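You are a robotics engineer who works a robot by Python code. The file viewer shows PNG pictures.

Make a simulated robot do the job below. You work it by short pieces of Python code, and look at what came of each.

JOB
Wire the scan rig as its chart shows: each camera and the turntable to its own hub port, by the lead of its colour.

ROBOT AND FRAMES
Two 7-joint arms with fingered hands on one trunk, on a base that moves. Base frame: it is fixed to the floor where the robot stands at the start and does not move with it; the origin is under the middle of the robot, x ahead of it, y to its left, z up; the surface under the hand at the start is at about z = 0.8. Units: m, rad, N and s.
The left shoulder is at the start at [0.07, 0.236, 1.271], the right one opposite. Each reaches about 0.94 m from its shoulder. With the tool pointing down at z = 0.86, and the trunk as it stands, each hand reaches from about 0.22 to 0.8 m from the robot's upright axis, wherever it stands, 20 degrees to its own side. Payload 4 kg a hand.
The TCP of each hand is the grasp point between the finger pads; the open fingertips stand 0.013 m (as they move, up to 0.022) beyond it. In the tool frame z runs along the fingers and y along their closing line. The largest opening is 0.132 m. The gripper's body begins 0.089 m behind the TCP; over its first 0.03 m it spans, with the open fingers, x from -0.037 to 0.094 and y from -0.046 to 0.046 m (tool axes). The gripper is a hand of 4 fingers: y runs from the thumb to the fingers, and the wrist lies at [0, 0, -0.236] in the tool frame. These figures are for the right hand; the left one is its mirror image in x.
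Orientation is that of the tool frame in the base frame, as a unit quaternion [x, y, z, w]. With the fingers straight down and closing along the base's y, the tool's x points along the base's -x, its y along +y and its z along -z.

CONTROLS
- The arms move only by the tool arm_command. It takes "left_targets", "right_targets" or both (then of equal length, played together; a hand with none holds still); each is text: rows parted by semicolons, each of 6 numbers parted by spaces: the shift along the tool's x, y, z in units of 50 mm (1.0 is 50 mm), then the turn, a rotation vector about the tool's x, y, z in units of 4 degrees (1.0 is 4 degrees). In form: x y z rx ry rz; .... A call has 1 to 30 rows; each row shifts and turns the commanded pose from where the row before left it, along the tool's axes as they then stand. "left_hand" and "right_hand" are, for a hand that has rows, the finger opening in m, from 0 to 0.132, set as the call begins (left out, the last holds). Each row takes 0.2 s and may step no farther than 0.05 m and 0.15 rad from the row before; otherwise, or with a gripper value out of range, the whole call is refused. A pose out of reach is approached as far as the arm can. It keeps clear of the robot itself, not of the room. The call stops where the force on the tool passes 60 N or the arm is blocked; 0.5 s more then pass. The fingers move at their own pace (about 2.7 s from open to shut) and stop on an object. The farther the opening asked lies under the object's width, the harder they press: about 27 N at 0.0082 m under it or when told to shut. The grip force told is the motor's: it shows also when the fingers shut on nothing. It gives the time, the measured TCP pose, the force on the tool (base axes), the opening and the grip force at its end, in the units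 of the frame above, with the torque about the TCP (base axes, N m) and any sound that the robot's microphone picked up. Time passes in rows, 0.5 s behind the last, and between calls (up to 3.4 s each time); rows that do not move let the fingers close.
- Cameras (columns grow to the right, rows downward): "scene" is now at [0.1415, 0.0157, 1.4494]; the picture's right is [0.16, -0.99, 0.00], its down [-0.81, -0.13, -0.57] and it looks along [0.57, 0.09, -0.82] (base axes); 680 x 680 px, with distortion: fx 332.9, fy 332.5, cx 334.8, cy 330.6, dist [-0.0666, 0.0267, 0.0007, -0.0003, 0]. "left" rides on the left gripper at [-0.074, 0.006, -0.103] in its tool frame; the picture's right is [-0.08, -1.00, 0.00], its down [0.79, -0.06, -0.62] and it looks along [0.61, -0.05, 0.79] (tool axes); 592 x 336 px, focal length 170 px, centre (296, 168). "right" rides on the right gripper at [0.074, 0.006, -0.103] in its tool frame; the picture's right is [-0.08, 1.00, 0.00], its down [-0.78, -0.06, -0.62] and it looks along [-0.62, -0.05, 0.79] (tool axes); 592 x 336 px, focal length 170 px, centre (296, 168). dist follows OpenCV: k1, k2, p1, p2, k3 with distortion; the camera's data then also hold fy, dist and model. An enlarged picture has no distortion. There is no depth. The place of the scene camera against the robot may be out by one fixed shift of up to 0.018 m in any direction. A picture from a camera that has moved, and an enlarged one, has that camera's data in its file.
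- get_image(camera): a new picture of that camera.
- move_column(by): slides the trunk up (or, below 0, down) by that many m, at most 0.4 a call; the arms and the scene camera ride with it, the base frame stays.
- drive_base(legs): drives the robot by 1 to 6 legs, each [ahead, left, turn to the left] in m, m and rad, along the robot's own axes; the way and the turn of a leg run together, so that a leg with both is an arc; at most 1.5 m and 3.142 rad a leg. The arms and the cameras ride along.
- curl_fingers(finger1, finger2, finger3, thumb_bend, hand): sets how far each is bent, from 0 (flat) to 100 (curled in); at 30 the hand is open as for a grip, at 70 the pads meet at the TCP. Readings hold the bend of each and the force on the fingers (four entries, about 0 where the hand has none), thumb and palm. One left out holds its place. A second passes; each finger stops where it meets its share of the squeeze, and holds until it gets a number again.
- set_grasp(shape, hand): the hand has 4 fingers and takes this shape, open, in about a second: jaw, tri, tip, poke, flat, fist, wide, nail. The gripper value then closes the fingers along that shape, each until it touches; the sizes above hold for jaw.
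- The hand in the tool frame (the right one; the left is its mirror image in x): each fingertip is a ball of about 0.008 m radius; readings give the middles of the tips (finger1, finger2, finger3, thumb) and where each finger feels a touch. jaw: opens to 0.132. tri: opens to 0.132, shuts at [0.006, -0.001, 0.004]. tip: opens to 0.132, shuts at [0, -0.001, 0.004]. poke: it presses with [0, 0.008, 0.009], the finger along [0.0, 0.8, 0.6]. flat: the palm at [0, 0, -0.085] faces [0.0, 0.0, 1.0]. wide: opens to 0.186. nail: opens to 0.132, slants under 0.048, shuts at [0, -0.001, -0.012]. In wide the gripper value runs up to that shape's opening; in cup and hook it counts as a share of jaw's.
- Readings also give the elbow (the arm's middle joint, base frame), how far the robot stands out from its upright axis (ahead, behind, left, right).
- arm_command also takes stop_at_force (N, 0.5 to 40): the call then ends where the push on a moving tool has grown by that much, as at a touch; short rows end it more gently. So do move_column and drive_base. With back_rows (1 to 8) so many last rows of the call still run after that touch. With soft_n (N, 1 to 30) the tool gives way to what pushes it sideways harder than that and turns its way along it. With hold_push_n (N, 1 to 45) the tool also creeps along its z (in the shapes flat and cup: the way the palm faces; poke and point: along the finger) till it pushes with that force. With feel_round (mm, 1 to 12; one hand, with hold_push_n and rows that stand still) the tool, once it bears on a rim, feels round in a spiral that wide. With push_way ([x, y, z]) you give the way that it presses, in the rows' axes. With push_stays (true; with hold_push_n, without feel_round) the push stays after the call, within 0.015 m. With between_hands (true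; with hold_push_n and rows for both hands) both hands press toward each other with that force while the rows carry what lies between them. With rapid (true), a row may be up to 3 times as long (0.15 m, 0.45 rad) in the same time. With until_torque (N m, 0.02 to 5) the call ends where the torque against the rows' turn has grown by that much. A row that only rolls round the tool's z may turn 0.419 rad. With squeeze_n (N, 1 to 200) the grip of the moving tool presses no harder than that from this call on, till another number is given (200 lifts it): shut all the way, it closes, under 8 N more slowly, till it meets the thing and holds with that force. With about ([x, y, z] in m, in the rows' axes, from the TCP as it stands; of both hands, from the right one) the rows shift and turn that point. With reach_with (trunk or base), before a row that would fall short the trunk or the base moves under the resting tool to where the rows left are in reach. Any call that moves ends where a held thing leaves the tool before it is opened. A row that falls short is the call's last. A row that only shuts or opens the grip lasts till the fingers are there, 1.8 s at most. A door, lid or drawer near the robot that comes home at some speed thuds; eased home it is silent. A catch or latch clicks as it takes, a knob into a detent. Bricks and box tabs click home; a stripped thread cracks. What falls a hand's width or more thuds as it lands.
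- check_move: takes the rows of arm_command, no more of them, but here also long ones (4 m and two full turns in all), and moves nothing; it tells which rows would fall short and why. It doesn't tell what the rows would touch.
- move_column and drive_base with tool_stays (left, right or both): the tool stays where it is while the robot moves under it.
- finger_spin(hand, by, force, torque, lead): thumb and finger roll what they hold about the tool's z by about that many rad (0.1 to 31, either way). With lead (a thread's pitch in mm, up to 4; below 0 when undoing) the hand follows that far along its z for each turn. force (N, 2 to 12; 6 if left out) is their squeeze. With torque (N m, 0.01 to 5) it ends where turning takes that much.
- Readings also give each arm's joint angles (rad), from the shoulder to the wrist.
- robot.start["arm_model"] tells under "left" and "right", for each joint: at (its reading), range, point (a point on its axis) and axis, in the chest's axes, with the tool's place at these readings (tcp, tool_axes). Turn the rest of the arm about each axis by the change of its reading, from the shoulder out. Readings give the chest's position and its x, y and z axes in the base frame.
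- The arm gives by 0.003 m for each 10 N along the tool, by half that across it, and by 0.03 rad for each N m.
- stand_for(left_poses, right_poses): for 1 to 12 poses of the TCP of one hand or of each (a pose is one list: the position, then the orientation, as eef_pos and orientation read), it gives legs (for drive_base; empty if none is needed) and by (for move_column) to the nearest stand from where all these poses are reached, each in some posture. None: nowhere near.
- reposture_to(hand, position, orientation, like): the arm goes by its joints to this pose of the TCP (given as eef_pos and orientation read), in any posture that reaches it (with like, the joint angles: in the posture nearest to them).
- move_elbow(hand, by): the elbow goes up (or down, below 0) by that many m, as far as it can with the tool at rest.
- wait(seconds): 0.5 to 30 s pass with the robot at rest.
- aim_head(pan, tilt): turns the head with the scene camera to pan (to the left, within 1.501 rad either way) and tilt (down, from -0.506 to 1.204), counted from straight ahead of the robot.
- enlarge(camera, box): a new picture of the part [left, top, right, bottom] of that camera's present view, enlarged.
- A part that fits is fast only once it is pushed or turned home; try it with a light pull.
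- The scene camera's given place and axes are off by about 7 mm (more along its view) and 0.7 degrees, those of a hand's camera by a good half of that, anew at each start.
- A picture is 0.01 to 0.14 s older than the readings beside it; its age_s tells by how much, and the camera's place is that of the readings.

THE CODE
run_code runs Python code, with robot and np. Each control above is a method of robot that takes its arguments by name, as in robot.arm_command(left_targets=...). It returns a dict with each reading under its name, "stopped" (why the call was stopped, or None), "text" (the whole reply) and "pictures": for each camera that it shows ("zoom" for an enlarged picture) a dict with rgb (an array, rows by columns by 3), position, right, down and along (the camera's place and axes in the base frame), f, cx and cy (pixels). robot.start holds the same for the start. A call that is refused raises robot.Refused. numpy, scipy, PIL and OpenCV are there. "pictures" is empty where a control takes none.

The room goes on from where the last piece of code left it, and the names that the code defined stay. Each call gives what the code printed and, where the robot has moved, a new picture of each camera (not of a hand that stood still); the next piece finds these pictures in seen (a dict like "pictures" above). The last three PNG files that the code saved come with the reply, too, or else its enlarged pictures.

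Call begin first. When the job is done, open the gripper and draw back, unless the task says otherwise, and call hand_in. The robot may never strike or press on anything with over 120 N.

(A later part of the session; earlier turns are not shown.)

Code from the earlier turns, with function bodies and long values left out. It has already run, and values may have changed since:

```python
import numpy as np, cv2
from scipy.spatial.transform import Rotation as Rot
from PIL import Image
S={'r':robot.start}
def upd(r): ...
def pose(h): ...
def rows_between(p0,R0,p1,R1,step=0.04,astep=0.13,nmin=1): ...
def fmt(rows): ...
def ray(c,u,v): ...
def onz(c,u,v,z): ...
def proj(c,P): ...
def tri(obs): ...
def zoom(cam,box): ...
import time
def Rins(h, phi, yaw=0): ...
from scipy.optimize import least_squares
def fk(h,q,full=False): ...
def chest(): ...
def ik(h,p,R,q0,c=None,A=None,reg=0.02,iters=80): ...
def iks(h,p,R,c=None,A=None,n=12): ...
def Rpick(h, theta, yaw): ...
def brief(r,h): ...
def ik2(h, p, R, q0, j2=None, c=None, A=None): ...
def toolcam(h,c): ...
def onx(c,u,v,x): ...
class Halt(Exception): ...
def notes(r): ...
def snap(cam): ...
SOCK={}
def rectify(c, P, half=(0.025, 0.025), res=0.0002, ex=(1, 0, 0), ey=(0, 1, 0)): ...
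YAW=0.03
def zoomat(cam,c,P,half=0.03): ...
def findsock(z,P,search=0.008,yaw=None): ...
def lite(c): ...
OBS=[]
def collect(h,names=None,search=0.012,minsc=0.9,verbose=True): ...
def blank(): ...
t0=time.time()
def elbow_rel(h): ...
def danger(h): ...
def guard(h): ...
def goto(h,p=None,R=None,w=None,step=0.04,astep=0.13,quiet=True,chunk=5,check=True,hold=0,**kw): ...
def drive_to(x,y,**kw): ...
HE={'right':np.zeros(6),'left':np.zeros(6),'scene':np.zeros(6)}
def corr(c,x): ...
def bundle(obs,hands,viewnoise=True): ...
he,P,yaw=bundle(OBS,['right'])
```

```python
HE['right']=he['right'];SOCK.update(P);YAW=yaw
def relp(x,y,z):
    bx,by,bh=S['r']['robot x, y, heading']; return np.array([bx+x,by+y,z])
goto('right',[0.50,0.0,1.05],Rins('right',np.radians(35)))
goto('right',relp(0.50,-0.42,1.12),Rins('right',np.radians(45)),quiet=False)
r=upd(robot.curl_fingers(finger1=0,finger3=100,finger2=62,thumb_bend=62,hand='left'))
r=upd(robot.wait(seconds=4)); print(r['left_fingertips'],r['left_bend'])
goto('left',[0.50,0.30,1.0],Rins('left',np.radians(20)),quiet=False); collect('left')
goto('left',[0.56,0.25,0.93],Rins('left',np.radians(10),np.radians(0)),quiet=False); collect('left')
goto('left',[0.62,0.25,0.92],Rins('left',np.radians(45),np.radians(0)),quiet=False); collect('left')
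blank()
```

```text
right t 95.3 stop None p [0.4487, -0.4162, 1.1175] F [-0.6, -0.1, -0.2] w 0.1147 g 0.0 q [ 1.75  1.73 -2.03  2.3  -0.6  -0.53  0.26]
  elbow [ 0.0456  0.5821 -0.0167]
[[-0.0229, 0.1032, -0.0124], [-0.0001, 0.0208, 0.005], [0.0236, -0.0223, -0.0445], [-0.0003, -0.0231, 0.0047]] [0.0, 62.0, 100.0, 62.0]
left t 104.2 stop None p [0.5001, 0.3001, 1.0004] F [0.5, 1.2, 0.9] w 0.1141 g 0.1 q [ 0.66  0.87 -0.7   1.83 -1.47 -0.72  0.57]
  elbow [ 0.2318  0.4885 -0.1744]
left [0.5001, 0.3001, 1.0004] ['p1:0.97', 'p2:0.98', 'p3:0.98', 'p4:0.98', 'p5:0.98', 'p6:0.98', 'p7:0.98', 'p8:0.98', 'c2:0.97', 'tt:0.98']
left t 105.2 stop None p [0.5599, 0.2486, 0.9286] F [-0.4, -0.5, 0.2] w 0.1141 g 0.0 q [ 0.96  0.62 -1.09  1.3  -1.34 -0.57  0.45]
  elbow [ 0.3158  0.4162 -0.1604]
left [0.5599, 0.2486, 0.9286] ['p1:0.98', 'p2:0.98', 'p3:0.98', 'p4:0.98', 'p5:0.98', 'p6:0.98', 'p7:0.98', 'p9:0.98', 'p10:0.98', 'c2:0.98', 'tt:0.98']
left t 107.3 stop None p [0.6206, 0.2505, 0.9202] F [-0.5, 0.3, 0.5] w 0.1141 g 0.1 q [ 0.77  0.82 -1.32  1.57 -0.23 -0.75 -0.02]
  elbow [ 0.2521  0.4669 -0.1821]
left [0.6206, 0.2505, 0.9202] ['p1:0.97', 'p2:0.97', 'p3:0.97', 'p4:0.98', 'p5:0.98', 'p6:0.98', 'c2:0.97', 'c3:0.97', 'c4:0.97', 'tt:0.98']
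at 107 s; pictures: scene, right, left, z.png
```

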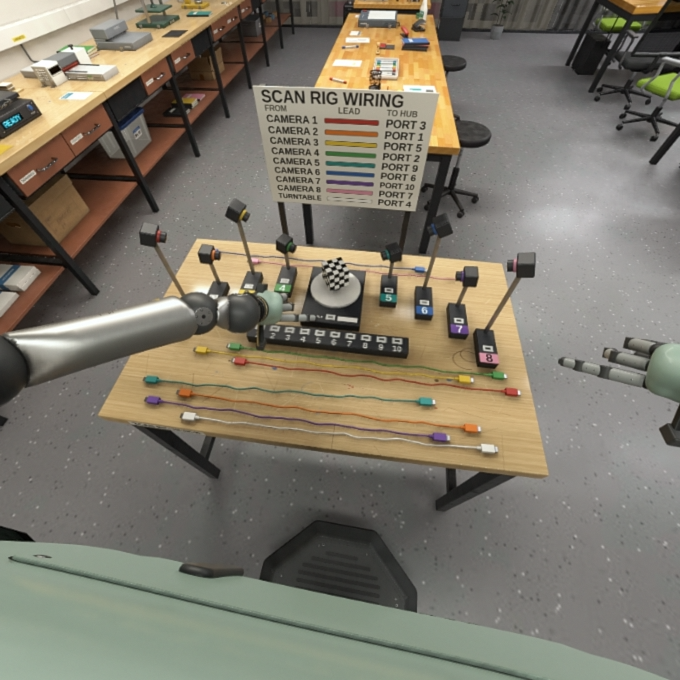

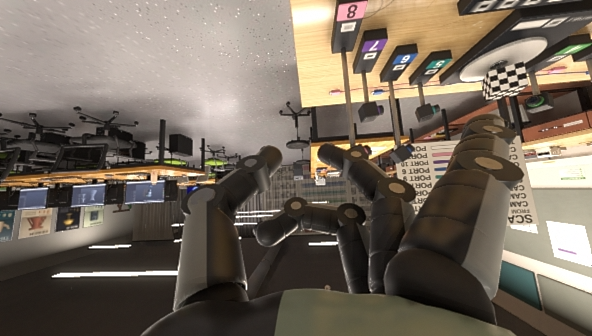

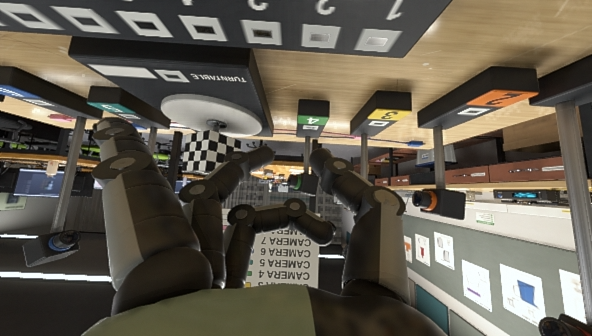

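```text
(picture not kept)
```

```python
goto('left',[0.56,0.28,0.96],Rins('left',np.radians(25),np.radians(-25)),quiet=False); collect('left')
goto('left',[0.53,0.24,0.95],Rins('left',0,np.radians(45)),quiet=False); collect('left')
goto('left',[0.52,0.22,0.93],Rpick('left',np.radians(25),np.radians(-80)),quiet=False); collect('left')
goto('left',[0.50,0.24,0.97],Rpick('left',np.radians(43),np.radians(-90)),quiet=False); collect('left')
he,P,yaw=bundle(OBS,['right','left'])
blank()
```

```text
left t 108.9 stop None p [0.5595, 0.2809, 0.9605] F [-0.2, 0.5, -0.1] w 0.1141 g 0.1 q [ 0.95  0.95 -1.23  1.61 -0.92 -0.37 -0.04]
  elbow [ 0.2538  0.4993 -0.1238]
left [0.5595, 0.2809, 0.9605] ['p1:0.97', 'p2:0.97', 'p3:0.98', 'p4:0.98', 'p5:0.98', 'p6:0.98', 'p7:0.98', 'p8:0.98', 'p9:0.98', 'c2:0.97', 'c3:0.97', 'tt:0.98']
left t 111.6 stop None p [0.5293, 0.2396, 0.9497] F [0.4, 0.5, -0.6] w 0.1141 g 0.1 q [ 1.23  0.6  -1.48  1.28 -1.39 -0.24  1.44]
  elbow [ 0.3524  0.4074 -0.0979]
left [0.5293, 0.2396, 0.9497] ['p1:0.98', 'p3:0.98', 'p4:0.98', 'p5:0.98', 'p6:0.98', 'p7:0.95', 'tt:0.97']
left t 114.3 stop None p [0.5219, 0.2203, 0.9308] F [0.1, 0.9, -0.1] w 0.1141 g 0.1 q [ 1.02  0.81 -1.3   1.37 -1.09  0.03  2.17]
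  elbow [ 0.2938  0.4665 -0.1307]
left [0.5219, 0.2203, 0.9308] ['p3:0.98', 'p4:0.98', 'p5:0.98', 'p6:0.98', 'c4:0.97', 'tt:0.97']
left t 115.5 stop None p [0.4995, 0.2387, 0.9694] F [-0.1, 0.5, 0.2] w 0.1141 g 0.0 q [ 0.99  0.92 -1.28  1.29 -1.08  0.45  1.87]
  elbow [ 0.2688  0.4958 -0.1243]
left [0.4995, 0.2387, 0.9694] ['p4:0.98', 'p5:0.98', 'p6:0.98', 'p7:0.98', 'p8:0.98', 'p9:0.98', 'c4:0.97', 'tt:0.98']
rms px 0.037427923378492184
right [-0.0032  0.0006  0.0025 -0.0032  0.0013 -0.0013] sd [0.0003 0.0004 0.0005 0.0012 0.0012 0.0011]
left [ 0.0037 -0.     -0.0006  0.0021  0.0012  0.0013] sd [0.0004 0.0004 0.0005 0.0012 0.0012 0.001 ]
hub [0.6114 0.1194 0.8292 0.0321 0.0421] [0.0003 0.0002 0.0004 0.0012 0.0001]
c2 [0.6904 0.4818 0.8298] 4
c3 [0.7485 0.3889 0.8298] 2
c4 [0.7882 0.2856 0.8292] 3
c5 [ 0.7976 -0.035   0.8295] 4
c6 [ 0.7655 -0.1407  0.83  ] 1
tt [0.6695 0.1213 0.8293] 12
('left', 104.2) [-0.2  0.1  0.1 -0.7  0.4 -0.1]
('left', 105.2) [-0.1 -0.8  0.7  2.5  1.3  0.1]
('left', 107.3) [ 0.6  0.8  0.1 -1.2  0.7  0.5]
('left', 108.9) [ 0.3  0.5 -0.3 -1.9  0.4 -1.1]
('left', 111.6) [ 0.3 -0.1 -0.6  1.6 -0.8  0.1]
('left', 114.3) [-0.1 -0.4 -0.3  1.  -1.7 -0.5]
('left', 115.5) [-0.8 -0.   0.4 -0.8 -0.4  1. ]
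('right', 71.0) [-0.1 -0.   0.   0.  -0.7 -0. ]
('right', 72.3) [-0.1  0.1 -0.  -0.3 -0.3 -1.7]
('right', 75.2) [ 0.   0.3  0.3 -1.   0.6  1. ]
('right', 82.9) [ 0.2 -0.4  0.3  0.8  0.1 -0.6]
('right', 85.3) [-0.7 -0.1 -0.4  1.  -0.2 -0.5]
('right', 86.8) [ 0.5 -0.3 -0.5  0.3  0.   0.3]
('right', 88.4) [ 0.   0.4  0.3 -0.9  0.6  1.4]
at 115 s; pictures: scene, left, z.png
```

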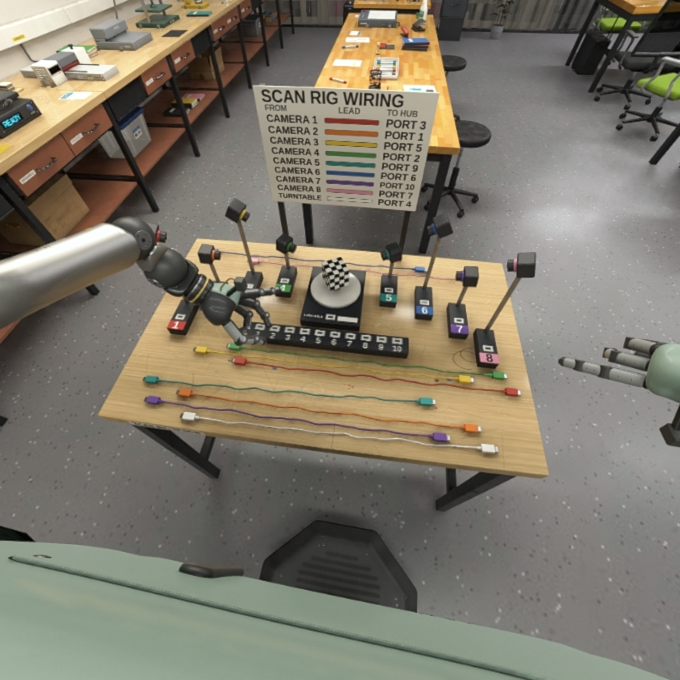

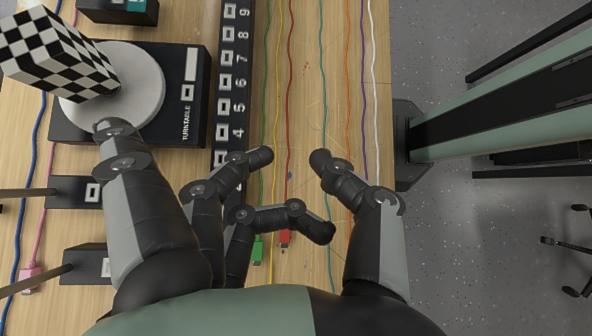

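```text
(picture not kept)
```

```python
HE.update(he);SOCK.update(P);YAW=yaw
def sg(h): return 1 if h=='left' else -1
def park(h):
    p,R=pose(h)
    if p[2]<1.0: goto(h,[min(p[0],0.55),p[1],1.02])
    goto(h,relp(0.46,sg(h)*0.42,1.12),Rins(h,np.radians(35)))
goto('left',[0.45,0.30,1.05],Rins('left',0,np.radians(30)))
park('left')
SOBS=[]
def collect_scene():
    c=snap('scene');n=[]
    for k,Pk in SOCK.items():
        z=zoomat('scene',corr(c,HE['scene']),Pk,0.05)
        if z is None: continue
        Q,s,im=findsock(corr(z,HE['scene']),Pk,0.012)
        if Q is not None and s>0.9:
            SOBS.append(dict(k=k,c=lite(z),uv=proj(corr(z,HE['scene']),Q)[0]));n.append(k)
    print(n)
collect_scene()
good=['p%d'%i for i in range(1,11)]+['c2','c3','c4','c5','c6','tt']
def fs(x): return np.r_[np.concatenate([(proj(corr(o['c'],x),SOCK[o['k']])[0]-o['uv'])/o['c']['f']/0.0004 for o in SOBS if o['k'] in good]),x/np.array([.012]*3+[.012]*3)]
s=least_squares(fs,np.zeros(6),x_scale=0.001,loss='soft_l1');HE['scene']=s.x;print(s.x,np.sqrt(np.mean(s.fun**2)))
for o in SOBS: 
    Q=onz(corr(o['c'],s.x),*o['uv'],0.8295); print(o['k'],Q,((Q-SOCK[o['k']])*1000).round(1))
    if o['k'] not in good: SOCK[o['k']]=Q
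def cam(name): return corr(snap(name),HE[name])
def zc(name,box): return corr(zoom(name,box),HE[name])
def ortho(z=0.806,x=(0.27,1.05),y=(-0.48,0.72),res=0.001,fn='map.png'):
    c=cam('scene'); P=[(x[0]+x[1])/2,(y[0]+y[1])/2,z]; half=((x[1]-x[0])/2,(y[1]-y[0])/2)
    out,back=rectify(c,P,half,res); out=out.copy()
    n=3; H,W=out.shape[:2]
    for j in range(n):
      for i in range(2):
        r0,r1,c0,c1=i*H//2,(i+1)*H//2,j*W//n,(j+1)*W//n
        cs=np.array([back(cc,rr) for rr in (r0,r1) for cc in (c0,c1)]); uv=proj(c,cs)
        lo=np.clip(uv.min(0)-8,0,680);hi=np.clip(uv.max(0)+8,0,680)
        if (hi-lo).min()<20: continue
        zz=zc('scene',[lo[0],lo[1],hi[0],hi[1]]); im,_=rectify(zz,P,half,res)
        t=im[r0:r1,c0:c1]; m=t.max(2)>0; out[r0:r1,c0:c1][m]=t[m]
    for gx in np.arange(np.ceil(x[0]*10)/10,x[1],0.1):
        rr=int((x[1]-gx)/res); cv2.line(out,(0,rr),(14,rr),(255,255,0),1); cv2.putText(out,'%.1f'%gx,(15,rr+4),0,0.45,(255,255,0),1)
        for gy in np.arange(np.ceil(y[0]*10)/10,y[1],0.1): cv2.drawMarker(out,(int((y[1]-gy)/res),rr),(0,255,255),0,5,1)
    for gy in np.arange(np.ceil(y[0]*10)/10,y[1],0.1):
        cc=int((y[1]-gy)/res); cv2.putText(out,'%.1f'%gy,(cc-12,H-5),0,0.45,(255,255,0),1)
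    Image.fromarray(out).save(fn); return out
ortho();
```

```text
['p1', 'p2', 'p3', 'p4', 'p5', 'p6', 'p7', 'p8', 'p9', 'p10', 'c1', 'c2', 'c3', 'c4', 'c5', 'c7', 'c8', 'tt']
[ 0.007   0.0052  0.0272  0.0075 -0.012  -0.0018] 0.5009363741030803
p1 [0.6051 0.3085 0.8295] [-0.3 -0.1  0.3]
p2 [0.6066 0.2665 0.8295] [-0.1 -0.   0.3]
p3 [0.6079 0.2246 0.8295] [-0.1  0.1  0.3]
p4 [0.6091 0.1823 0.8295] [-0.3 -0.2  0.3]
p5 [0.6105 0.1404 0.8295] [-0.3  0.   0.3]
p6 [0.6118 0.0983 0.8295] [-0.3 -0.1  0.3]
p7 [0.6132 0.0564 0.8295] [-0.3  0.   0.3]
p8 [0.6146 0.0142 0.8295] [-0.2 -0.1  0.3]
p9 [ 0.6159 -0.0278  0.8295] [-0.2  0.   0.3]
p10 [ 0.6173 -0.0698  0.8295] [-0.2  0.   0.3]
c1 [0.6034 0.5494 0.8295] [  2.5 -11.8  -0.5]
c2 [0.6906 0.482  0.8295] [ 0.2  0.2 -0.3]
c3 [0.7488 0.389  0.8295] [ 0.3  0.  -0.3]
c4 [0.7873 0.2851 0.8295] [-0.9 -0.4  0.3]
c5 [ 0.7978 -0.035   0.8295] [ 0.2  0.  -0. ]
c7 [ 0.714  -0.2382  0.8295] [-4.3 12.2 -0.5]
c8 [ 0.6312 -0.311   0.8295] [-1.6 17.2 -0.5]
tt [0.6693 0.1212 0.8295] [-0.2 -0.   0.2]
at 121 s; pictures: scene, left, map.png
```

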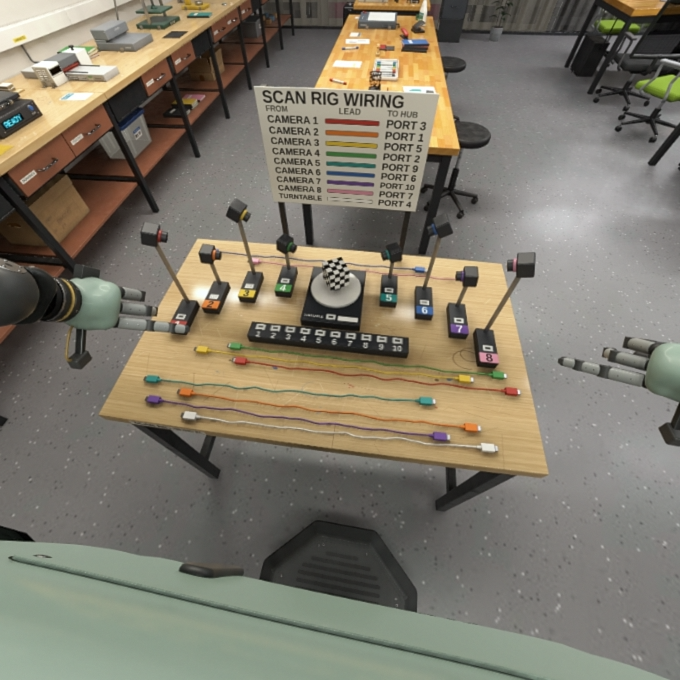

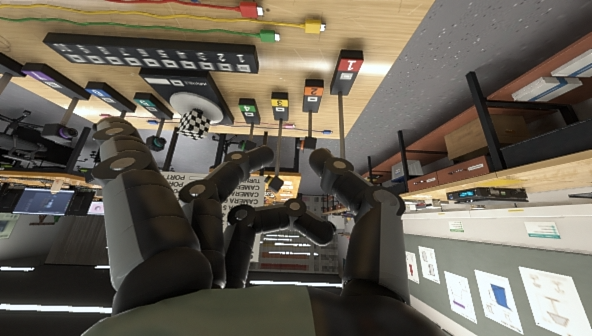

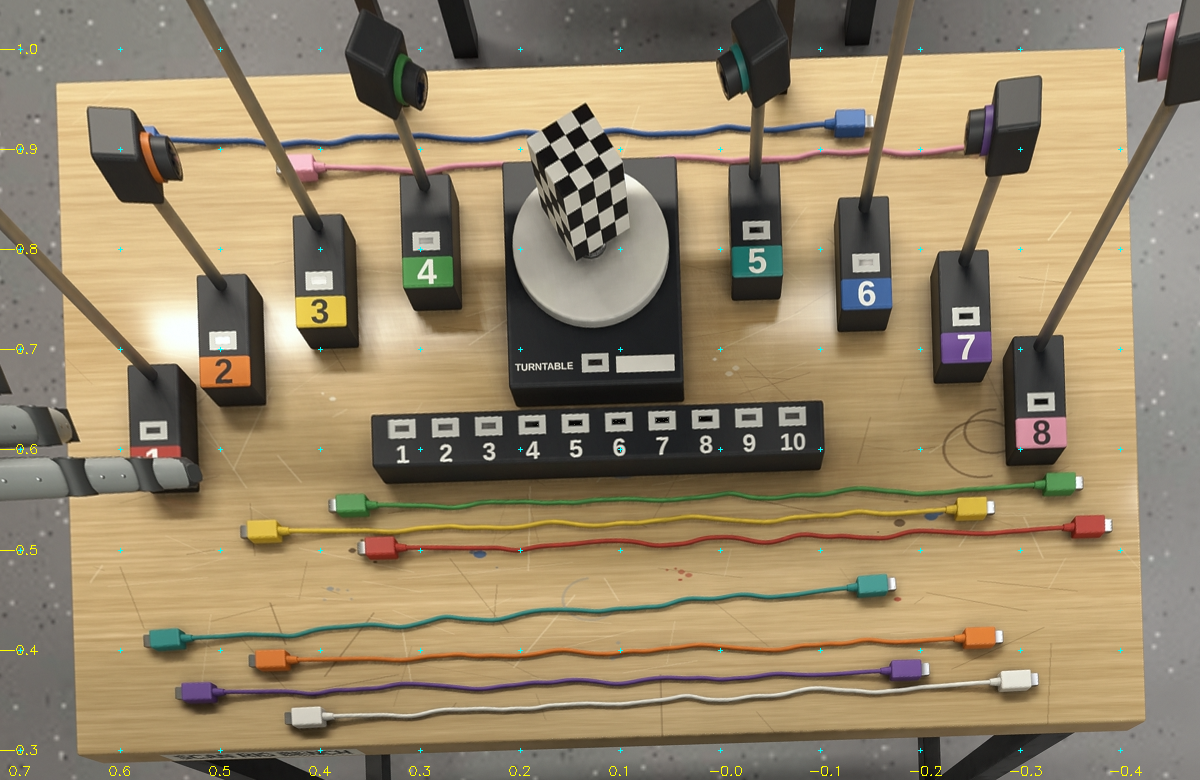

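```python
TH=np.radians(43)
PINCH=np.array([0,-0.001,0.0045])
def tcp_for(pinch,R): return np.array(pinch)-R.apply(PINCH)
def pinch(h):
    p,R=pose(h); return p+R.apply(PINCH)
drive_to(-0.15,0.33)
goto('right',[0.36,0.2,1.0],Rins('right',0,np.radians(-45)),quiet=False)
R=Rpick('right',TH,np.radians(92))
goto('right',tcp_for([0.333,0.413,0.87],R),R,quiet=False)
c=cam('right'); z=corr(zoomat('right',c,[0.333,0.413,0.806],0.035),HE['right'])
im,back=rectify(z,[0.333,0.413,0.811],(0.025,0.04),0.0001);Image.fromarray(im).save('a.png')
```

```text
base [-0.152, 0.3275, -0.0] None
right t 127.4 stop None p [0.36, 0.2016, 1.0016] F [0.4, -0.3, 0.4] w 0.1147 g 0.0 q [ 1.58  0.48 -1.9   1.7  -1.24 -0.04  2.01]
  elbow [ 0.3883  0.3701 -0.0078]
right t 130.1 stop None p [0.333, 0.4103, 0.8713] F [-0.2, 0.3, 0.2] w 0.1147 g 0.0 q [ 0.96  0.4  -1.63  1.35 -0.6   0.07  2.28]
  elbow [ 0.3366  0.3446 -0.1905]
at 130 s; pictures: scene, right, left, a.png
```

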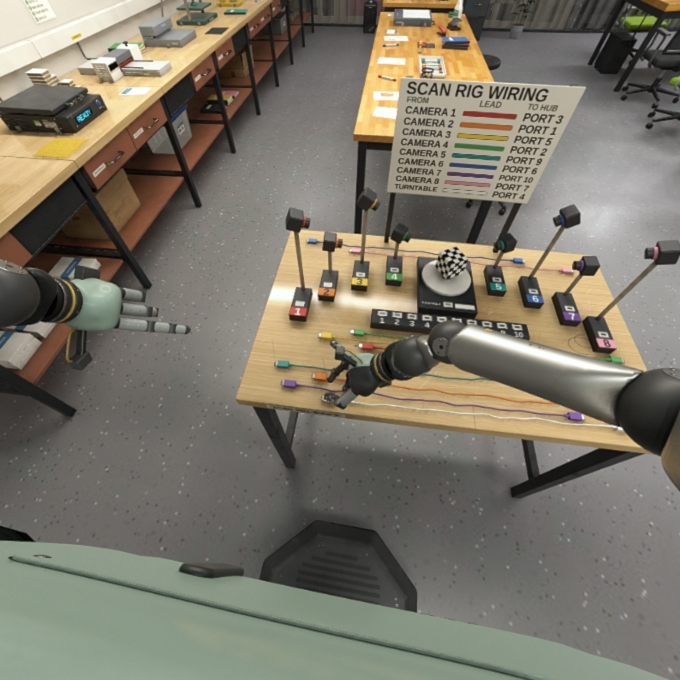

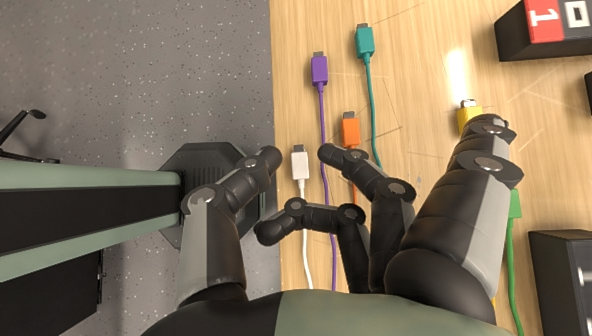

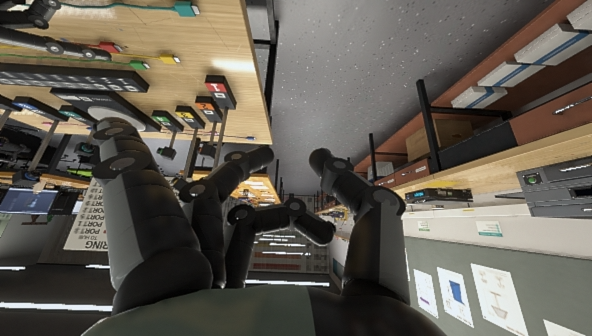

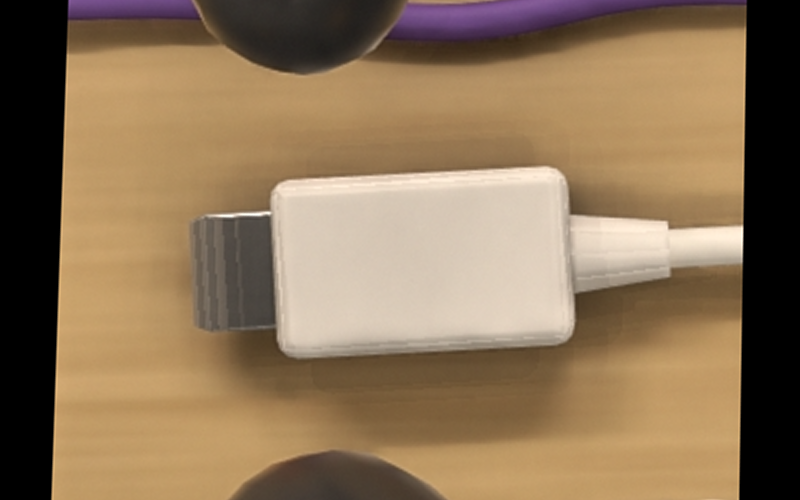

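```python
PL=dict(L=0.030,W=0.018,T=0.012,tl=0.008,tw=0.012,tt=0.0045)
def box_edges(lo,hi):
    V=np.array([[x,y,z] for x in (lo[0],hi[0]) for y in (lo[1],hi[1]) for z in (lo[2],hi[2])])
    return [(V[i],V[j]) for i in range(8) for j in range(i+1,8) if np.sum(V[i]!=V[j])==1]
# plug frame: x toward the tongue, y across the width, z across the thickness
def plug_edges():
    L,W,T,tl,tw,tt=[PL[k] for k in ('L','W','T','tl','tw','tt')]
    return box_edges([-L/2,-W/2,-T/2],[L/2,W/2,T/2])+box_edges([L/2,-tw/2,-tt/2],[L/2+tl,tw/2,tt/2])+[(np.array([-L/2,0,0]),np.array([-L/2-0.01,0,0]))]
def draw(im,c,edges,p,R,col=(0,255,0),s=1):
    for a,b in edges:
        uv=(proj(c,np.array([p+R.apply(a),p+R.apply(b)]))*s-0.5)*16
        cv2.line(im,tuple(int(x) for x in uv[0]),tuple(int(x) for x in uv[1]),col,1,cv2.LINE_AA,4)
    return im
def up(c,s=2): return cv2.resize(c['rgb'],None,fx=s,fy=s,interpolation=cv2.INTER_CUBIC)
cr=cam('right'); cl=cam('left'); cs=cam('scene')
P0=np.array([0.519,0.459,0.805])
a=corr(zoomat('scene',cs,[0.41,0.555,0.805],0.03),HE['scene'])
b=corr(zoomat('right',cr,[0.41,0.555,0.805],0.03),HE['right'])
d=corr(zoomat('left',cl,[0.41,0.555,0.805],0.03),HE['left']) if zoomat('left',cl,[0.41,0.555,0.805],0.03) else None
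Image.fromarray(cv2.resize(a['rgb'][240:440,200:480],None,fx=3,fy=3,interpolation=cv2.INTER_CUBIC)).save('a.png');Image.fromarray(up(b)).save('b.png')
```

```text
at 130 s; pictures: a.png, b.png
```

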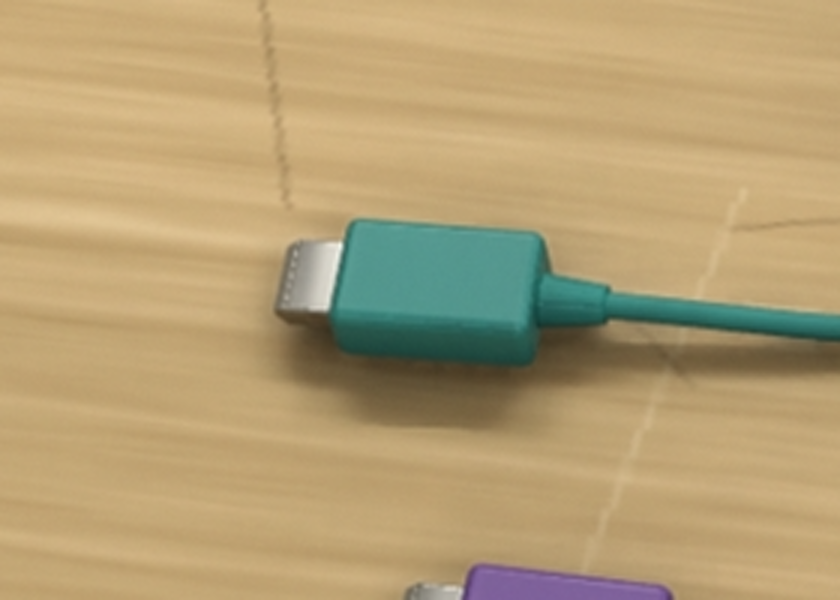

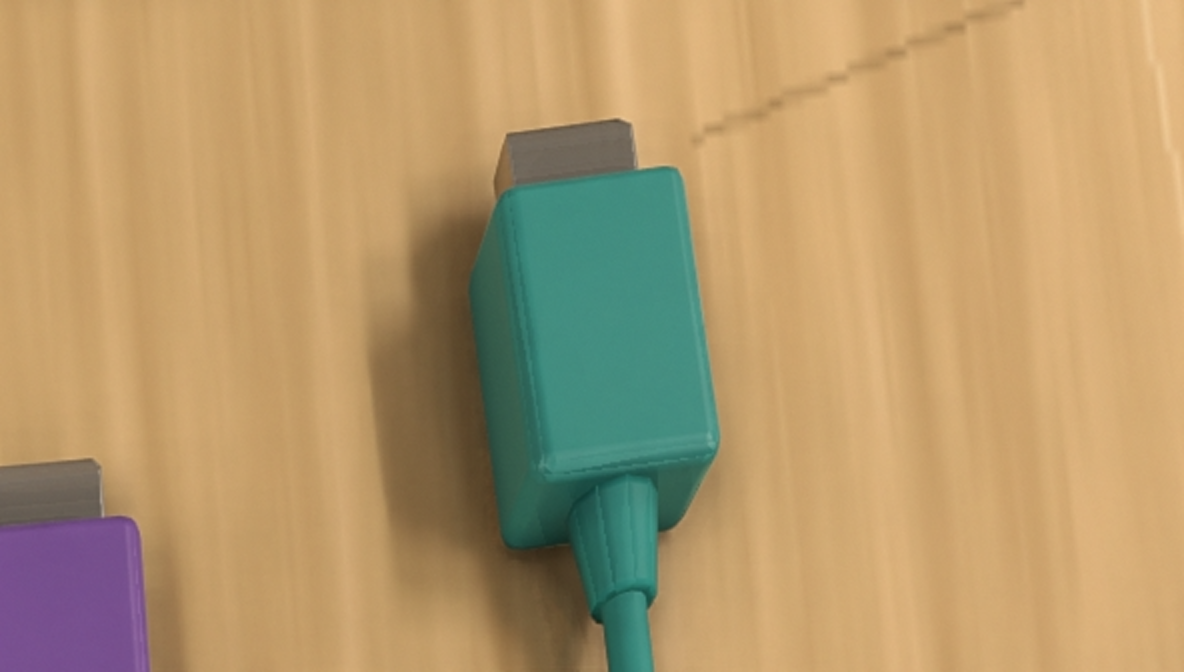

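```python
from scipy.spatial import ConvexHull
def _sph(n=60):
    i=np.arange(n)+0.5; ph=np.arccos(1-2*i/n); th=np.pi*(1+5**.5)*i
    return np.r_[np.c_[np.cos(th)*np.sin(ph),np.sin(th)*np.sin(ph),np.cos(ph)]]
PL['r']=0.0015
def sil_samples(c,p,R,dims,n=90):
    # points (plug frame, on the inner box) whose spheres of radius r make the outline, with outward picture normals
    L,W,T=dims; r=PL['r']
    V=np.array([[x,y,z] for x in (-1,1) for y in (-1,1) for z in (-1,1)],float)
    uv=proj(c,p+R.apply(V*(np.array([L,W,T])/2-r))); H=ConvexHull(uv).vertices
    per=sum(np.linalg.norm(uv[H[i]]-uv[H[i-1]]) for i in range(len(H)))
    U=[];N=[]
    for i in range(len(H)):
        a,b=H[i-1],H[i]; d=uv[b]-uv[a]; l=np.linalg.norm(d); k=int(n*l/per)
        nn=np.array([d[1],-d[0]])/l
        if nn@(uv[a]-uv.mean(0))<0: nn=-nn
        for t in (np.arange(k)+0.5)/max(k,1): U.append(V[a]*(1-t)+V[b]*t);N.append(nn)
    return np.array(U),np.array(N)
def sil_uv(c,p,R,dims,U,N):
    r=PL['r']; X=p+R.apply(U*(np.array(dims)/2-r)); uv=proj(c,X)
    D=X-c['position']; zz=D@c['along']; 
    k=((uv-[c['cx'],c['cy']])*N).sum(1)/c['f']
    return uv+N*(r*c['f']/zz*np.sqrt(1+k**2))[:,None]
def samp(im,uv): 
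    return cv2.remap(im,(uv[...,0]-0.5).astype(np.float32),(uv[...,1]-0.5).astype(np.float32),cv2.INTER_LINEAR)
def plugness(c,ref,sig=8):
    im=cv2.GaussianBlur(c['rgb'].astype(np.float32),(0,0),0.7)+3; ref=np.array(ref,float)+3
    n=np.linalg.norm(im,axis=2); ang=np.degrees(np.arccos(np.clip(im@ref/n/np.linalg.norm(ref),-1,1)))
    s=1/(1+(ang/sig)**4)
    s*=np.clip((n/np.linalg.norm(ref)-0.25)/0.15,0,1)
    return s.astype(np.float32)
def fitplug(cs,p,R,free,dims=None,prior=None,ranges=(0.004,0.002,0.001,0.0007),sig=8,ref=None,occl=None,fitdims=False):
    # free: indices of [tx,ty,tz,rx,ry,rz] in the plug frame
    dims=np.array(dims if dims is not None else [PL['L'],PL['W'],PL['T']]); p=np.array(p,float); p0,R0=p.copy(),R
    maps=[]
    for c in cs:
        if ref is None:
            g=np.array([[x,y,0] for x in (-.005,0,.005) for y in (-.003,0,.003)])
            rf=np.median(samp(c['rgb'],proj(c,p+R.apply(g))[None])[0],0)
        else: rf=ref
        maps.append(plugness(c,rf,sig))
    for rg in ranges:
        data=[]
        for c,m in zip(cs,maps):
            U,N=sil_samples(c,p,R,dims); uv=sil_uv(c,p,R,dims,U,N)
            ppm=c['f']/((p-c['position'])@c['along']); n=max(4,int(rg*ppm)); w=max(2,int(0.0006*ppm))
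            t=np.arange(-n-w,n+w+1); pr=samp(m,uv[:,None]+N[:,None]*t[None,:,None])
            cs_=np.c_[np.zeros(len(pr)),np.cumsum(pr,1)]
            idx=np.arange(w,len(t)-w); st=((cs_[:,idx]-cs_[:,idx-w])-(cs_[:,idx+w+1]-cs_[:,idx+1]))/w
            j=(st-0.1*np.abs(t[idx])/n).argmax(1); ok=(st[np.arange(len(j)),j]>0.5)&(j>0)&(j<len(idx)-1)
            off=np.zeros(len(j))
            for i in np.where(ok)[0]:
                seg=pr[i,idx[j[i]]-w:idx[j[i]]+w+1]; hi,lo=seg[0],seg[-1]
                off[i]=t[idx[j[i]]]-w-0.5+np.clip((seg-lo)/max(hi-lo,0.2),0,1).sum()
            tg=uv+N*off[:,None]
            if occl is not None: ok&=~occl(c,tg+N*2)
            data.append((c,U[ok],N[ok],tg[ok],ppm))
        def un(x):
            v=np.zeros(6);v[free]=x[:len(free)]
            return p+R.apply(v[:3]),R*Rot.from_rotvec(v[3:]),(dims+x[len(free):] if fitdims else dims)
        def f(x):
            pp,RR,dd=un(x)
            r=[((sil_uv(c,pp,RR,dd,U,N)-tg)*N).sum(1)/ppm/0.0002 for c,U,N,tg,ppm in data if len(U)]
            d=np.r_[R0.inv().apply(pp-p0),(R0.inv()*RR).as_rotvec()]
            r.append(d/(np.array(prior) if prior is not None else np.array([.01]*3+[.5]*3)))
            return np.concatenate(r)
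        s=least_squares(f,np.zeros(len(free)+3*fitdims),loss='cauchy',f_scale=max(1,rg/0.001),x_scale=np.r_[np.array([.001]*3+[.05]*3)[free],[.001]*3*fitdims])
        p,R,dims=un(s.x)
    info=dict(n=[len(d[1]) for d in data],med=float(np.median(np.abs(s.fun[:-6]))*0.2) if len(s.fun)>6 else 9,dims=dims,data=data)
    return p,R,info
def showfit(c,p,R,info=None,k=0,s=2,crop=0.035,size=420):
    im=up(c,s); dims=[PL['L'],PL['W'],PL['T']]
    L,tl,tw,tt=[PL[k_] for k_ in ('L','tl','tw','tt')]
    draw(im,c,box_edges([L/2,-tw/2,-tt/2],[L/2+tl,tw/2,tt/2])+[(np.array([-L/2,0,0]),np.array([-L/2-0.01,0,0]))],p,R,(0,255,0),s)
    U,N=sil_samples(c,p,R,dims); 
    for q in sil_uv(c,p,R,dims,U,N): cv2.circle(im,tuple(int(x*s) for x in q),1,(0,255,0),-1)
    if info:
        for q in info['data'][k][3]: cv2.circle(im,tuple(int(x*s) for x in q),1,(255,0,255),-1)
    u,v=proj(c,p)[0]*s; hw=crop*c['f']/((p-c['position'])@c['along'])*s
    M=np.array([[size/2/hw,0,size/2-u*size/2/hw],[0,size/2/hw,size/2-v*size/2/hw]])
    return cv2.warpAffine(im,M,(size,size),flags=cv2.INTER_AREA)
def save(*ims,fn='a.png'):
    H=max(i.shape[0] for i in ims); Image.fromarray(np.hstack([np.pad(i,((0,H-i.shape[0]),(0,4),(0,0))) for i in ims])).save(fn)
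TZ=0.7992
p=onz(b,600/2,330/2,0.811)-[0,0,0.006]; R=Rot.from_euler('z',np.radians(93))
p,R,info=fitplug([b],p,R,[0,1,5]);print(p,R.as_euler('xyz',True),info['n'],info['med'])
p,R,info=fitplug([b],p,R,[0,1,5],fitdims=True,ranges=(0.002,0.001,0.001));print(p,R.as_euler('xyz',True),info['n'],info['med'],info['dims'])
pa=onz(a,200+440/3,240+275/3,0.811)-[0,0,0.006]
p2,R2,info2=fitplug([a],pa,R,[0,1,5],fitdims=True);print(p2,R2.as_euler('xyz',True),info2['n'],info2['med'],info2['dims'])
p3,R3,info3=fitplug([z],[0.3315,0.4107,0.8052],R,[0,1,5]);print(p3,R3.as_euler('xyz',True),info3['n'],info3['med'],info3['dims'])
save(showfit(b,p,R,info),showfit(a,p2,R2,info2),showfit(z,p3,R3,info3))
```

```text
[0.4095 0.5521 0.805 ] [ 0.      0.     91.7725] [64] 0.23256520655272395
[0.4096 0.5526 0.805 ] [ 0.      0.     94.4815] [80] 0.017333727382034647 [0.0291 0.0172 0.0119]
[0.4102 0.5526 0.805 ] [ 0.      0.     94.4411] [80] 0.020864485072006028 [0.0292 0.017  0.012 ]
[0.3317 0.4108 0.8052] [ 0.      0.     92.9725] [65] 0.1793372007599072 [0.03  0.018 0.012]
at 130 s; pictures: a.png
```

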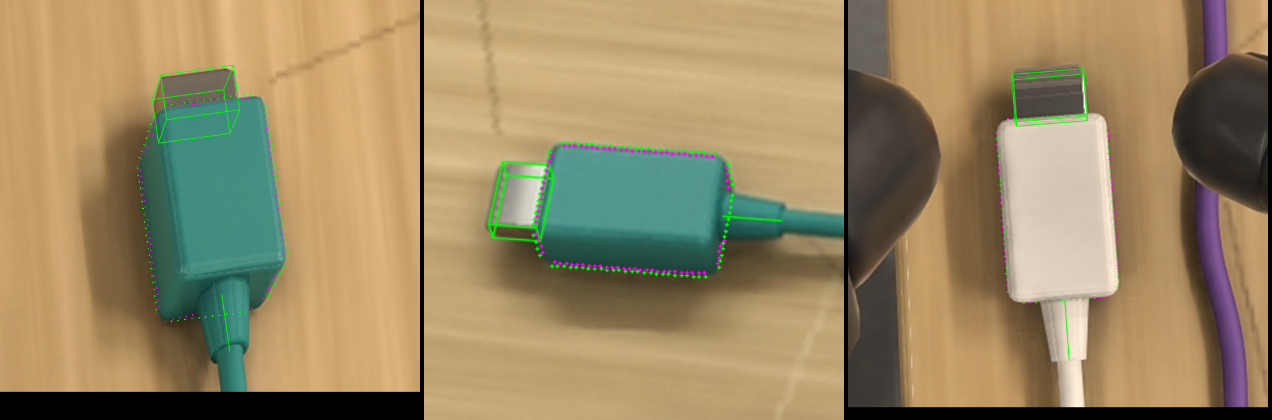

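```python
PL.update(L=0.0294,W=0.0174,T=0.012,tl=0.0085)
def fing(h,b,wait=0):
    r=upd(robot.curl_fingers(finger2=b,thumb_bend=b,hand=h))
    if wait: r=upd(robot.wait(seconds=wait))
    print('  bend',r[h+'_bend'],'tips',r[h+'_fingertips'][1],r[h+'_fingertips'][3],'ff',r[h+'_finger forces'],'F',r[h+'_wrist_force']); notes(r); return r
h='right'
fing(h,63.5)
pp,Rp=p3,R3
yawp=Rp.as_euler('xyz')[2]; R=Rpick(h,TH,yawp); G=pp+Rp.apply([-0.0023,0,0])
goto(h,tcp_for([G[0],G[1],0.826],R),R,quiet=False,step=0.02)
c=cam(h); z=corr(zoomat(h,c,pp,0.035),HE[h])
pp,Rp,info=fitplug([z],pp,Rp,[0,1,5]);print(pp,Rp.as_euler('xyz',True),info['n'],info['med'])
print('pinch',pinch(h))
save(showfit(z,pp,Rp,info))
```

```text
bend [0.0, 63.0, 100.0, 63.0] tips [-0.0005, 0.0193, 0.005] [-0.0005, -0.0207, 0.0043] ff [0.1, 0.1, 0.0, 0.1, 0.1, 0.1] F [0.4, -0.6, 0.7]
right t 132.1 stop None p [0.3329, 0.4051, 0.831] F [1.2, 0.6, -0.6] w 0.1133 g 0.2 q [ 0.92  0.34 -1.68  1.2  -0.54  0.15  2.22]
  elbow [ 0.3333  0.3237 -0.2081]
[0.3315 0.4102 0.8052] [ 0.      0.     92.7274] [33] 0.013439302801936438
pinch [0.3318 0.4081 0.8277]
at 132 s; pictures: scene, right, a.png
```

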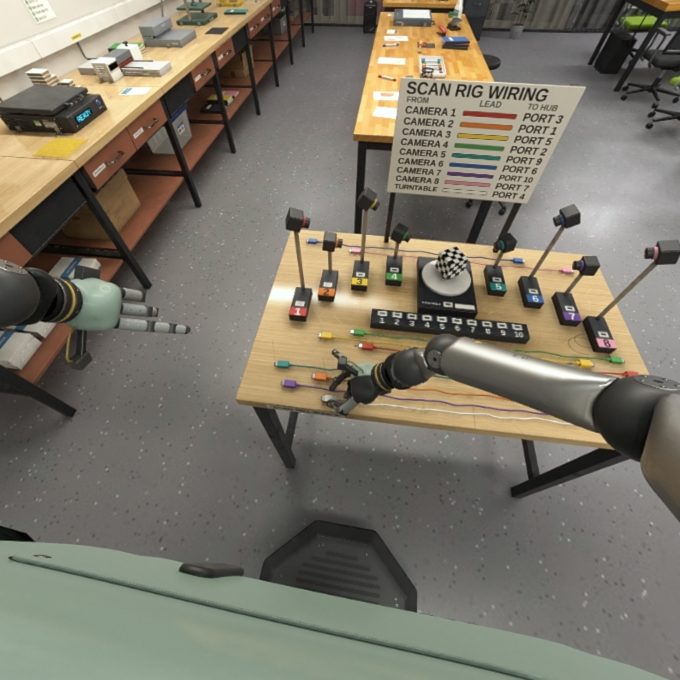

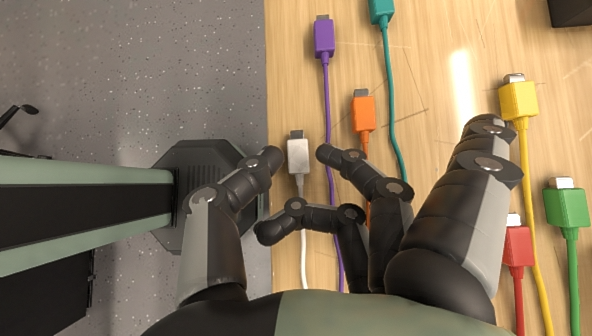

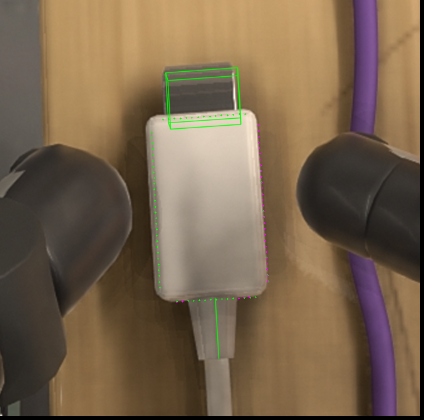

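```python
def fitplug(cs,p,R,free,dims=None,prior=None,ranges=(0.004,0.002,0.001,-0.0009,-0.0006),sig=8,ref=None,occl=None,fitdims=False):
    dims=np.array(dims if dims is not None else [PL['L'],PL['W'],PL['T']]); p=np.array(p,float); p0,R0=p.copy(),R
    maps=[];labs=[]
    for c in cs:
        if ref is None:
            g=np.array([[x,y,0] for x in (-.005,0,.005) for y in (-.003,0,.003)])
            rf=np.median(samp(c['rgb'],proj(c,p+R.apply(g))[None])[0],0)
        else: rf=ref
        maps.append(plugness(c,rf,sig))
        lab=cv2.cvtColor(cv2.GaussianBlur(c['rgb'].astype(np.float32)/255,(0,0),0.8),cv2.COLOR_RGB2Lab); lab[...,0]*=0.6; labs.append(lab)
    for rg in ranges:
        data=[]
        for c,m,lab in zip(cs,maps,labs):
            U,N=sil_samples(c,p,R,dims); uv=sil_uv(c,p,R,dims,U,N)
            ppm=c['f']/((p-c['position'])@c['along'])
            if rg>0:
                n=max(4,int(rg*ppm)); w=max(2,int(0.0006*ppm))
                t=np.arange(-n-w,n+w+1); pr=samp(m,uv[:,None]+N[:,None]*t[None,:,None])
                cs_=np.c_[np.zeros(len(pr)),np.cumsum(pr,1)]
                idx=np.arange(w,len(t)-w); st=((cs_[:,idx]-cs_[:,idx-w])-(cs_[:,idx+w+1]-cs_[:,idx+1]))/w
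                j=(st-0.1*np.abs(t[idx])/n).argmax(1); ok=(st[np.arange(len(j)),j]>0.35)&(j>0)&(j<len(idx)-1)
                off=t[idx[j]]+0.0002*ppm
            else:
                n=max(3,int(-rg*ppm)); t=np.arange(-n-1,n+2)
                pr=samp(lab,uv[:,None]+N[:,None]*t[None,:,None]); g=np.linalg.norm(pr[:,2:]-pr[:,:-2],axis=2)
                j=g.argmax(1); I=np.arange(len(j)); ok=(j>0)&(j<g.shape[1]-1)&(g[I,j]>3.0); j=np.clip(j,1,g.shape[1]-2)
                den=g[I,j-1]-2*g[I,j]+g[I,j+1]; off=t[j+1]+np.clip((g[I,j-1]-g[I,j+1])/(2*np.where(np.abs(den)<1e-6,-1e-6,den)),-1,1)
                inside=samp(m,(uv+N*(off-0.0012*ppm)[:,None])[None])[0]; ok&=inside>0.15
            tg=uv+N*off[:,None]
            if occl is not None: ok&=~occl(c,tg+N*2)
            data.append((c,U[ok],N[ok],tg[ok],ppm))
        def un(x):
            v=np.zeros(6);v[free]=x[:len(free)]
            return p+R.apply(v[:3]),R*Rot.from_rotvec(v[3:]),(dims+x[len(free):] if fitdims else dims)
        def f(x):
            pp,RR,dd=un(x)
            r=[((sil_uv(c,pp,RR,dd,U,N)-tg)*N).sum(1)/ppm/0.0002 for c,U,N,tg,ppm in data if len(U)]
            d=np.r_[R0.inv().apply(pp-p0),(R0.inv()*RR).as_rotvec()]
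            r.append(d/(np.array(prior) if prior is not None else np.array([.01]*3+[.5]*3)))
            return np.concatenate(r)
        s=least_squares(f,np.zeros(len(free)+3*fitdims),loss='cauchy',f_scale=max(0.7,rg/0.001),x_scale=np.r_[np.array([.001]*3+[.05]*3)[free],[.001]*3*fitdims])
        p,R,dims=un(s.x)
    info=dict(n=[len(d[1]) for d in data],med=round(float(np.median(np.abs(s.fun[:-6]))*0.2),3) if len(s.fun)>6 else 9,dims=dims,data=data)
    return p,R,info
PL.update(L=0.030,W=0.018,T=0.012,tl=0.008)
p,R,info=fitplug([b],[0.4096,0.5526,0.805],Rot.from_euler('z',np.radians(94.5)),[0,1,5],fitdims=True);print(p,R.as_euler('xyz',True),info['n'],info['med'],info['dims'])
i1=showfit(b,p,R,info)
p,R,info=fitplug([a],[0.4102,0.5526,0.805],Rot.from_euler('z',np.radians(94.5)),[0,1,5],fitdims=True);print(p,R.as_euler('xyz',True),info['n'],info['med'],info['dims'])
def look(h):
    upd(robot.wait(seconds=0.5)); return cam(h)
c=look(h); z=corr(zoomat(h,c,pp,0.035),HE[h])
pp,Rp,info=fitplug([z],p3,R3,[0,1,5],sig=11);print(pp,Rp.as_euler('xyz',True),info['n'],info['med'])
print(fitplug([z],pp,Rp,[0,1,5],sig=11,fitdims=True)[2]['dims'])
save(i1,showfit(z,pp,Rp,info)); print(pinch(h))
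```

```text
[0.4096 0.5525 0.805 ] [ 0.      0.     94.4528] [81] 0.012 [0.0296 0.0178 0.0118]
[0.4103 0.5525 0.805 ] [ 0.     0.    94.467] [80] 0.013 [0.0296 0.0176 0.0122]
[0.3309 0.4107 0.8052] [ 0.      0.     92.9427] [79] 0.06
[0.0295 0.0179 0.0154]
[0.3321 0.4079 0.8276]
at 133 s; pictures: scene, a.png
```

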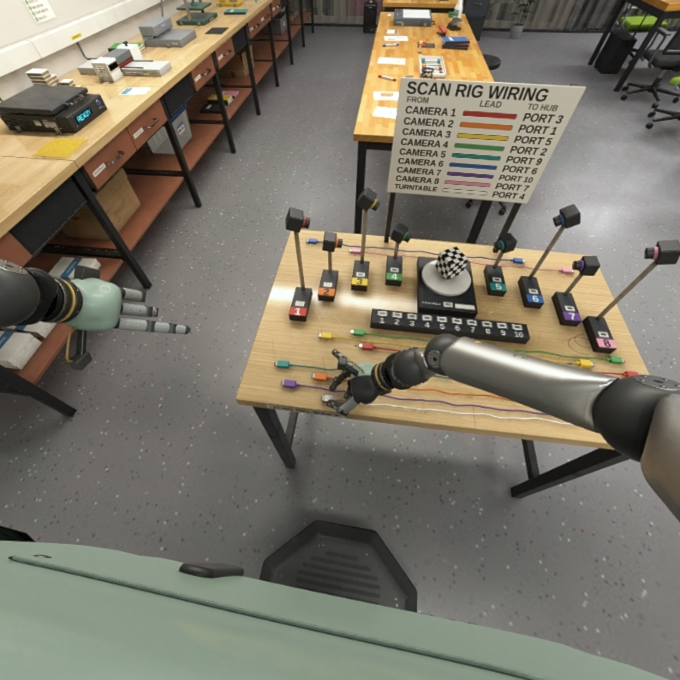

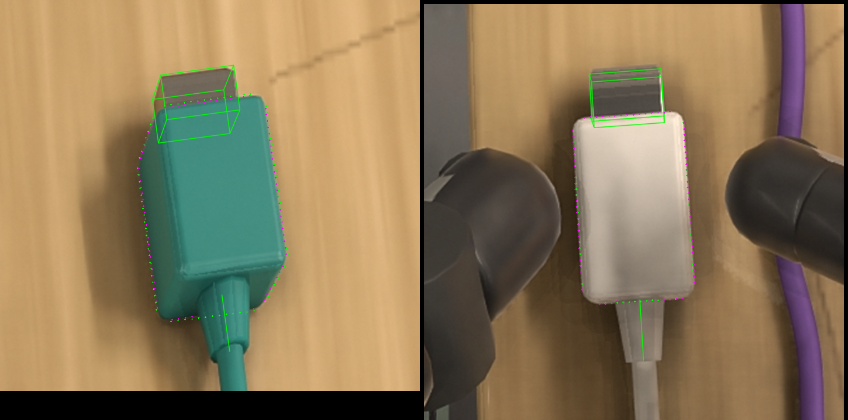

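```python
PL.update(L=0.0298,W=0.0179,T=0.012,tl=0.0085)
G=pp+Rp.apply([-0.002,0,0]); R=Rpick(h,TH,Rp.as_euler('xyz')[2])
goto(h,tcp_for([G[0],G[1],0.818],R),R,step=0.02,check=False); print(pinch(h),G)
p0,R0=pose(h)
r=goto(h,tcp_for([G[0],G[1],0.804],R),R,step=0.002,check=False,stop_at_force=3,quiet=False)
print(pinch(h),r['right_finger forces'],r['right_fingertips']); print(r['text'])
```

```text
[0.3319 0.4093 0.8177] [0.331  0.4087 0.8052]
right t 134.8 stop stopped in row 6 (right hand): the force on the tool changed by as much as was asked; the commanded pose now lies on the row's line, as far along as the tool got p [0.3335, 0.406, 0.8143] F [-0.1, 0.1, 1.3] w 0.1132 g 0.5 q [ 0.9   0.31 -1.69  1.13 -0.53  0.18  2.18]
  >> stopped in row 6 (right hand): the force on the tool changed by as much as was asked; the commanded pose now lies on the row's line, as far along as the tool got
  elbow [ 0.3331  0.3141 -0.2139]
[0.3323 0.409  0.811 ] [0.0, 0.0, 0.0, 0.0, 0.5, 0.0] [[0.0231, 0.1042, -0.0132], [-0.0005, 0.0193, 0.005], [-0.0231, -0.0218, -0.0441], [-0.0005, -0.0207, 0.0043]]
time: 134.8
left_eef_pos: [0.3103, 0.754, 1.1186]
left_orientation: [0.955, 0.002, 0.298, -0.002]
left_wrist_force: [0.2, 0.2, -0.8]
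left_wrist_torque: [0.0, -0.02, -0.02]
left_width: 0.1141
left_gripper_force: 0.1
left_shape: fingers
left_bend: [0.0, 62.0, 100.0, 62.0]
left_finger forces: [0.1, 0.0, 0.1, 0.1, 0.1, 0.0]
left_fingertips: [[-0.0229, 0.1032, -0.0124], [-0.0001, 0.0208, 0.005], [0.0236, -0.0223, -0.0445], [-0.0003, -0.0231, 0.0047]]
left_joint angles: [1.772, 1.735, -1.904, 2.323, -0.946, -0.424, 0.436]
left_elbow: [-0.1083, 0.9109, 1.4055]
right_eef_pos: [0.3335, 0.406, 0.8143]
right_orientation: [0.638, 0.676, 0.252, -0.267]
right_wrist_force: [-0.1, 0.1, 1.3]
right_wrist_torque: [-0.01, -0.01, 0.02]
right_width: 0.1132
right_gripper_force: 0.5
right_shape: fingers
right_bend: [0.0, 63.0, 100.0, 63.0]
right_finger forces: [0.0, 0.0, 0.0, 0.0, 0.5, 0.0]
right_fingertips: [[0.0231, 0.1042, -0.0132], [-0.0005, 0.0193, 0.005], [-0.0231, -0.0218, -0.0441], [-0.0005, -0.0207, 0.0043]]
right_touch: [-, -, -, [-0.0056, -0.0241, 0.0149]]
right_joint angles: [0.902, 0.312, -1.686, 1.133, -0.532, 0.183, 2.183]
right_elbow: [0.1859, 0.0163, 1.2064]
right joints allow a turn about the tool's z of: [1.92, -5.76]
trunk travel left (down, up): [-0.9, 0.04]
robot x, y, heading: [-0.1521, 0.3278, -0.0]
stands out: [0.6, 0.288, 0.657, 0.386]
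chest position: [-0.1471, 0.3302, 1.4208]
chest axes: [[1.0, 0.0015, -0.0028], [-0.0015, 1.0, -0.0015], [0.0028, 0.0015, 1.0]]
head pan, tilt: [0.155, 0.956]
stops so far: 3
stopped in row 6 (right hand): the force on the tool changed by as much as was asked; the commanded pose now lies on the row's line, as far along as the tool got
at 135 s; pictures: scene, right
```

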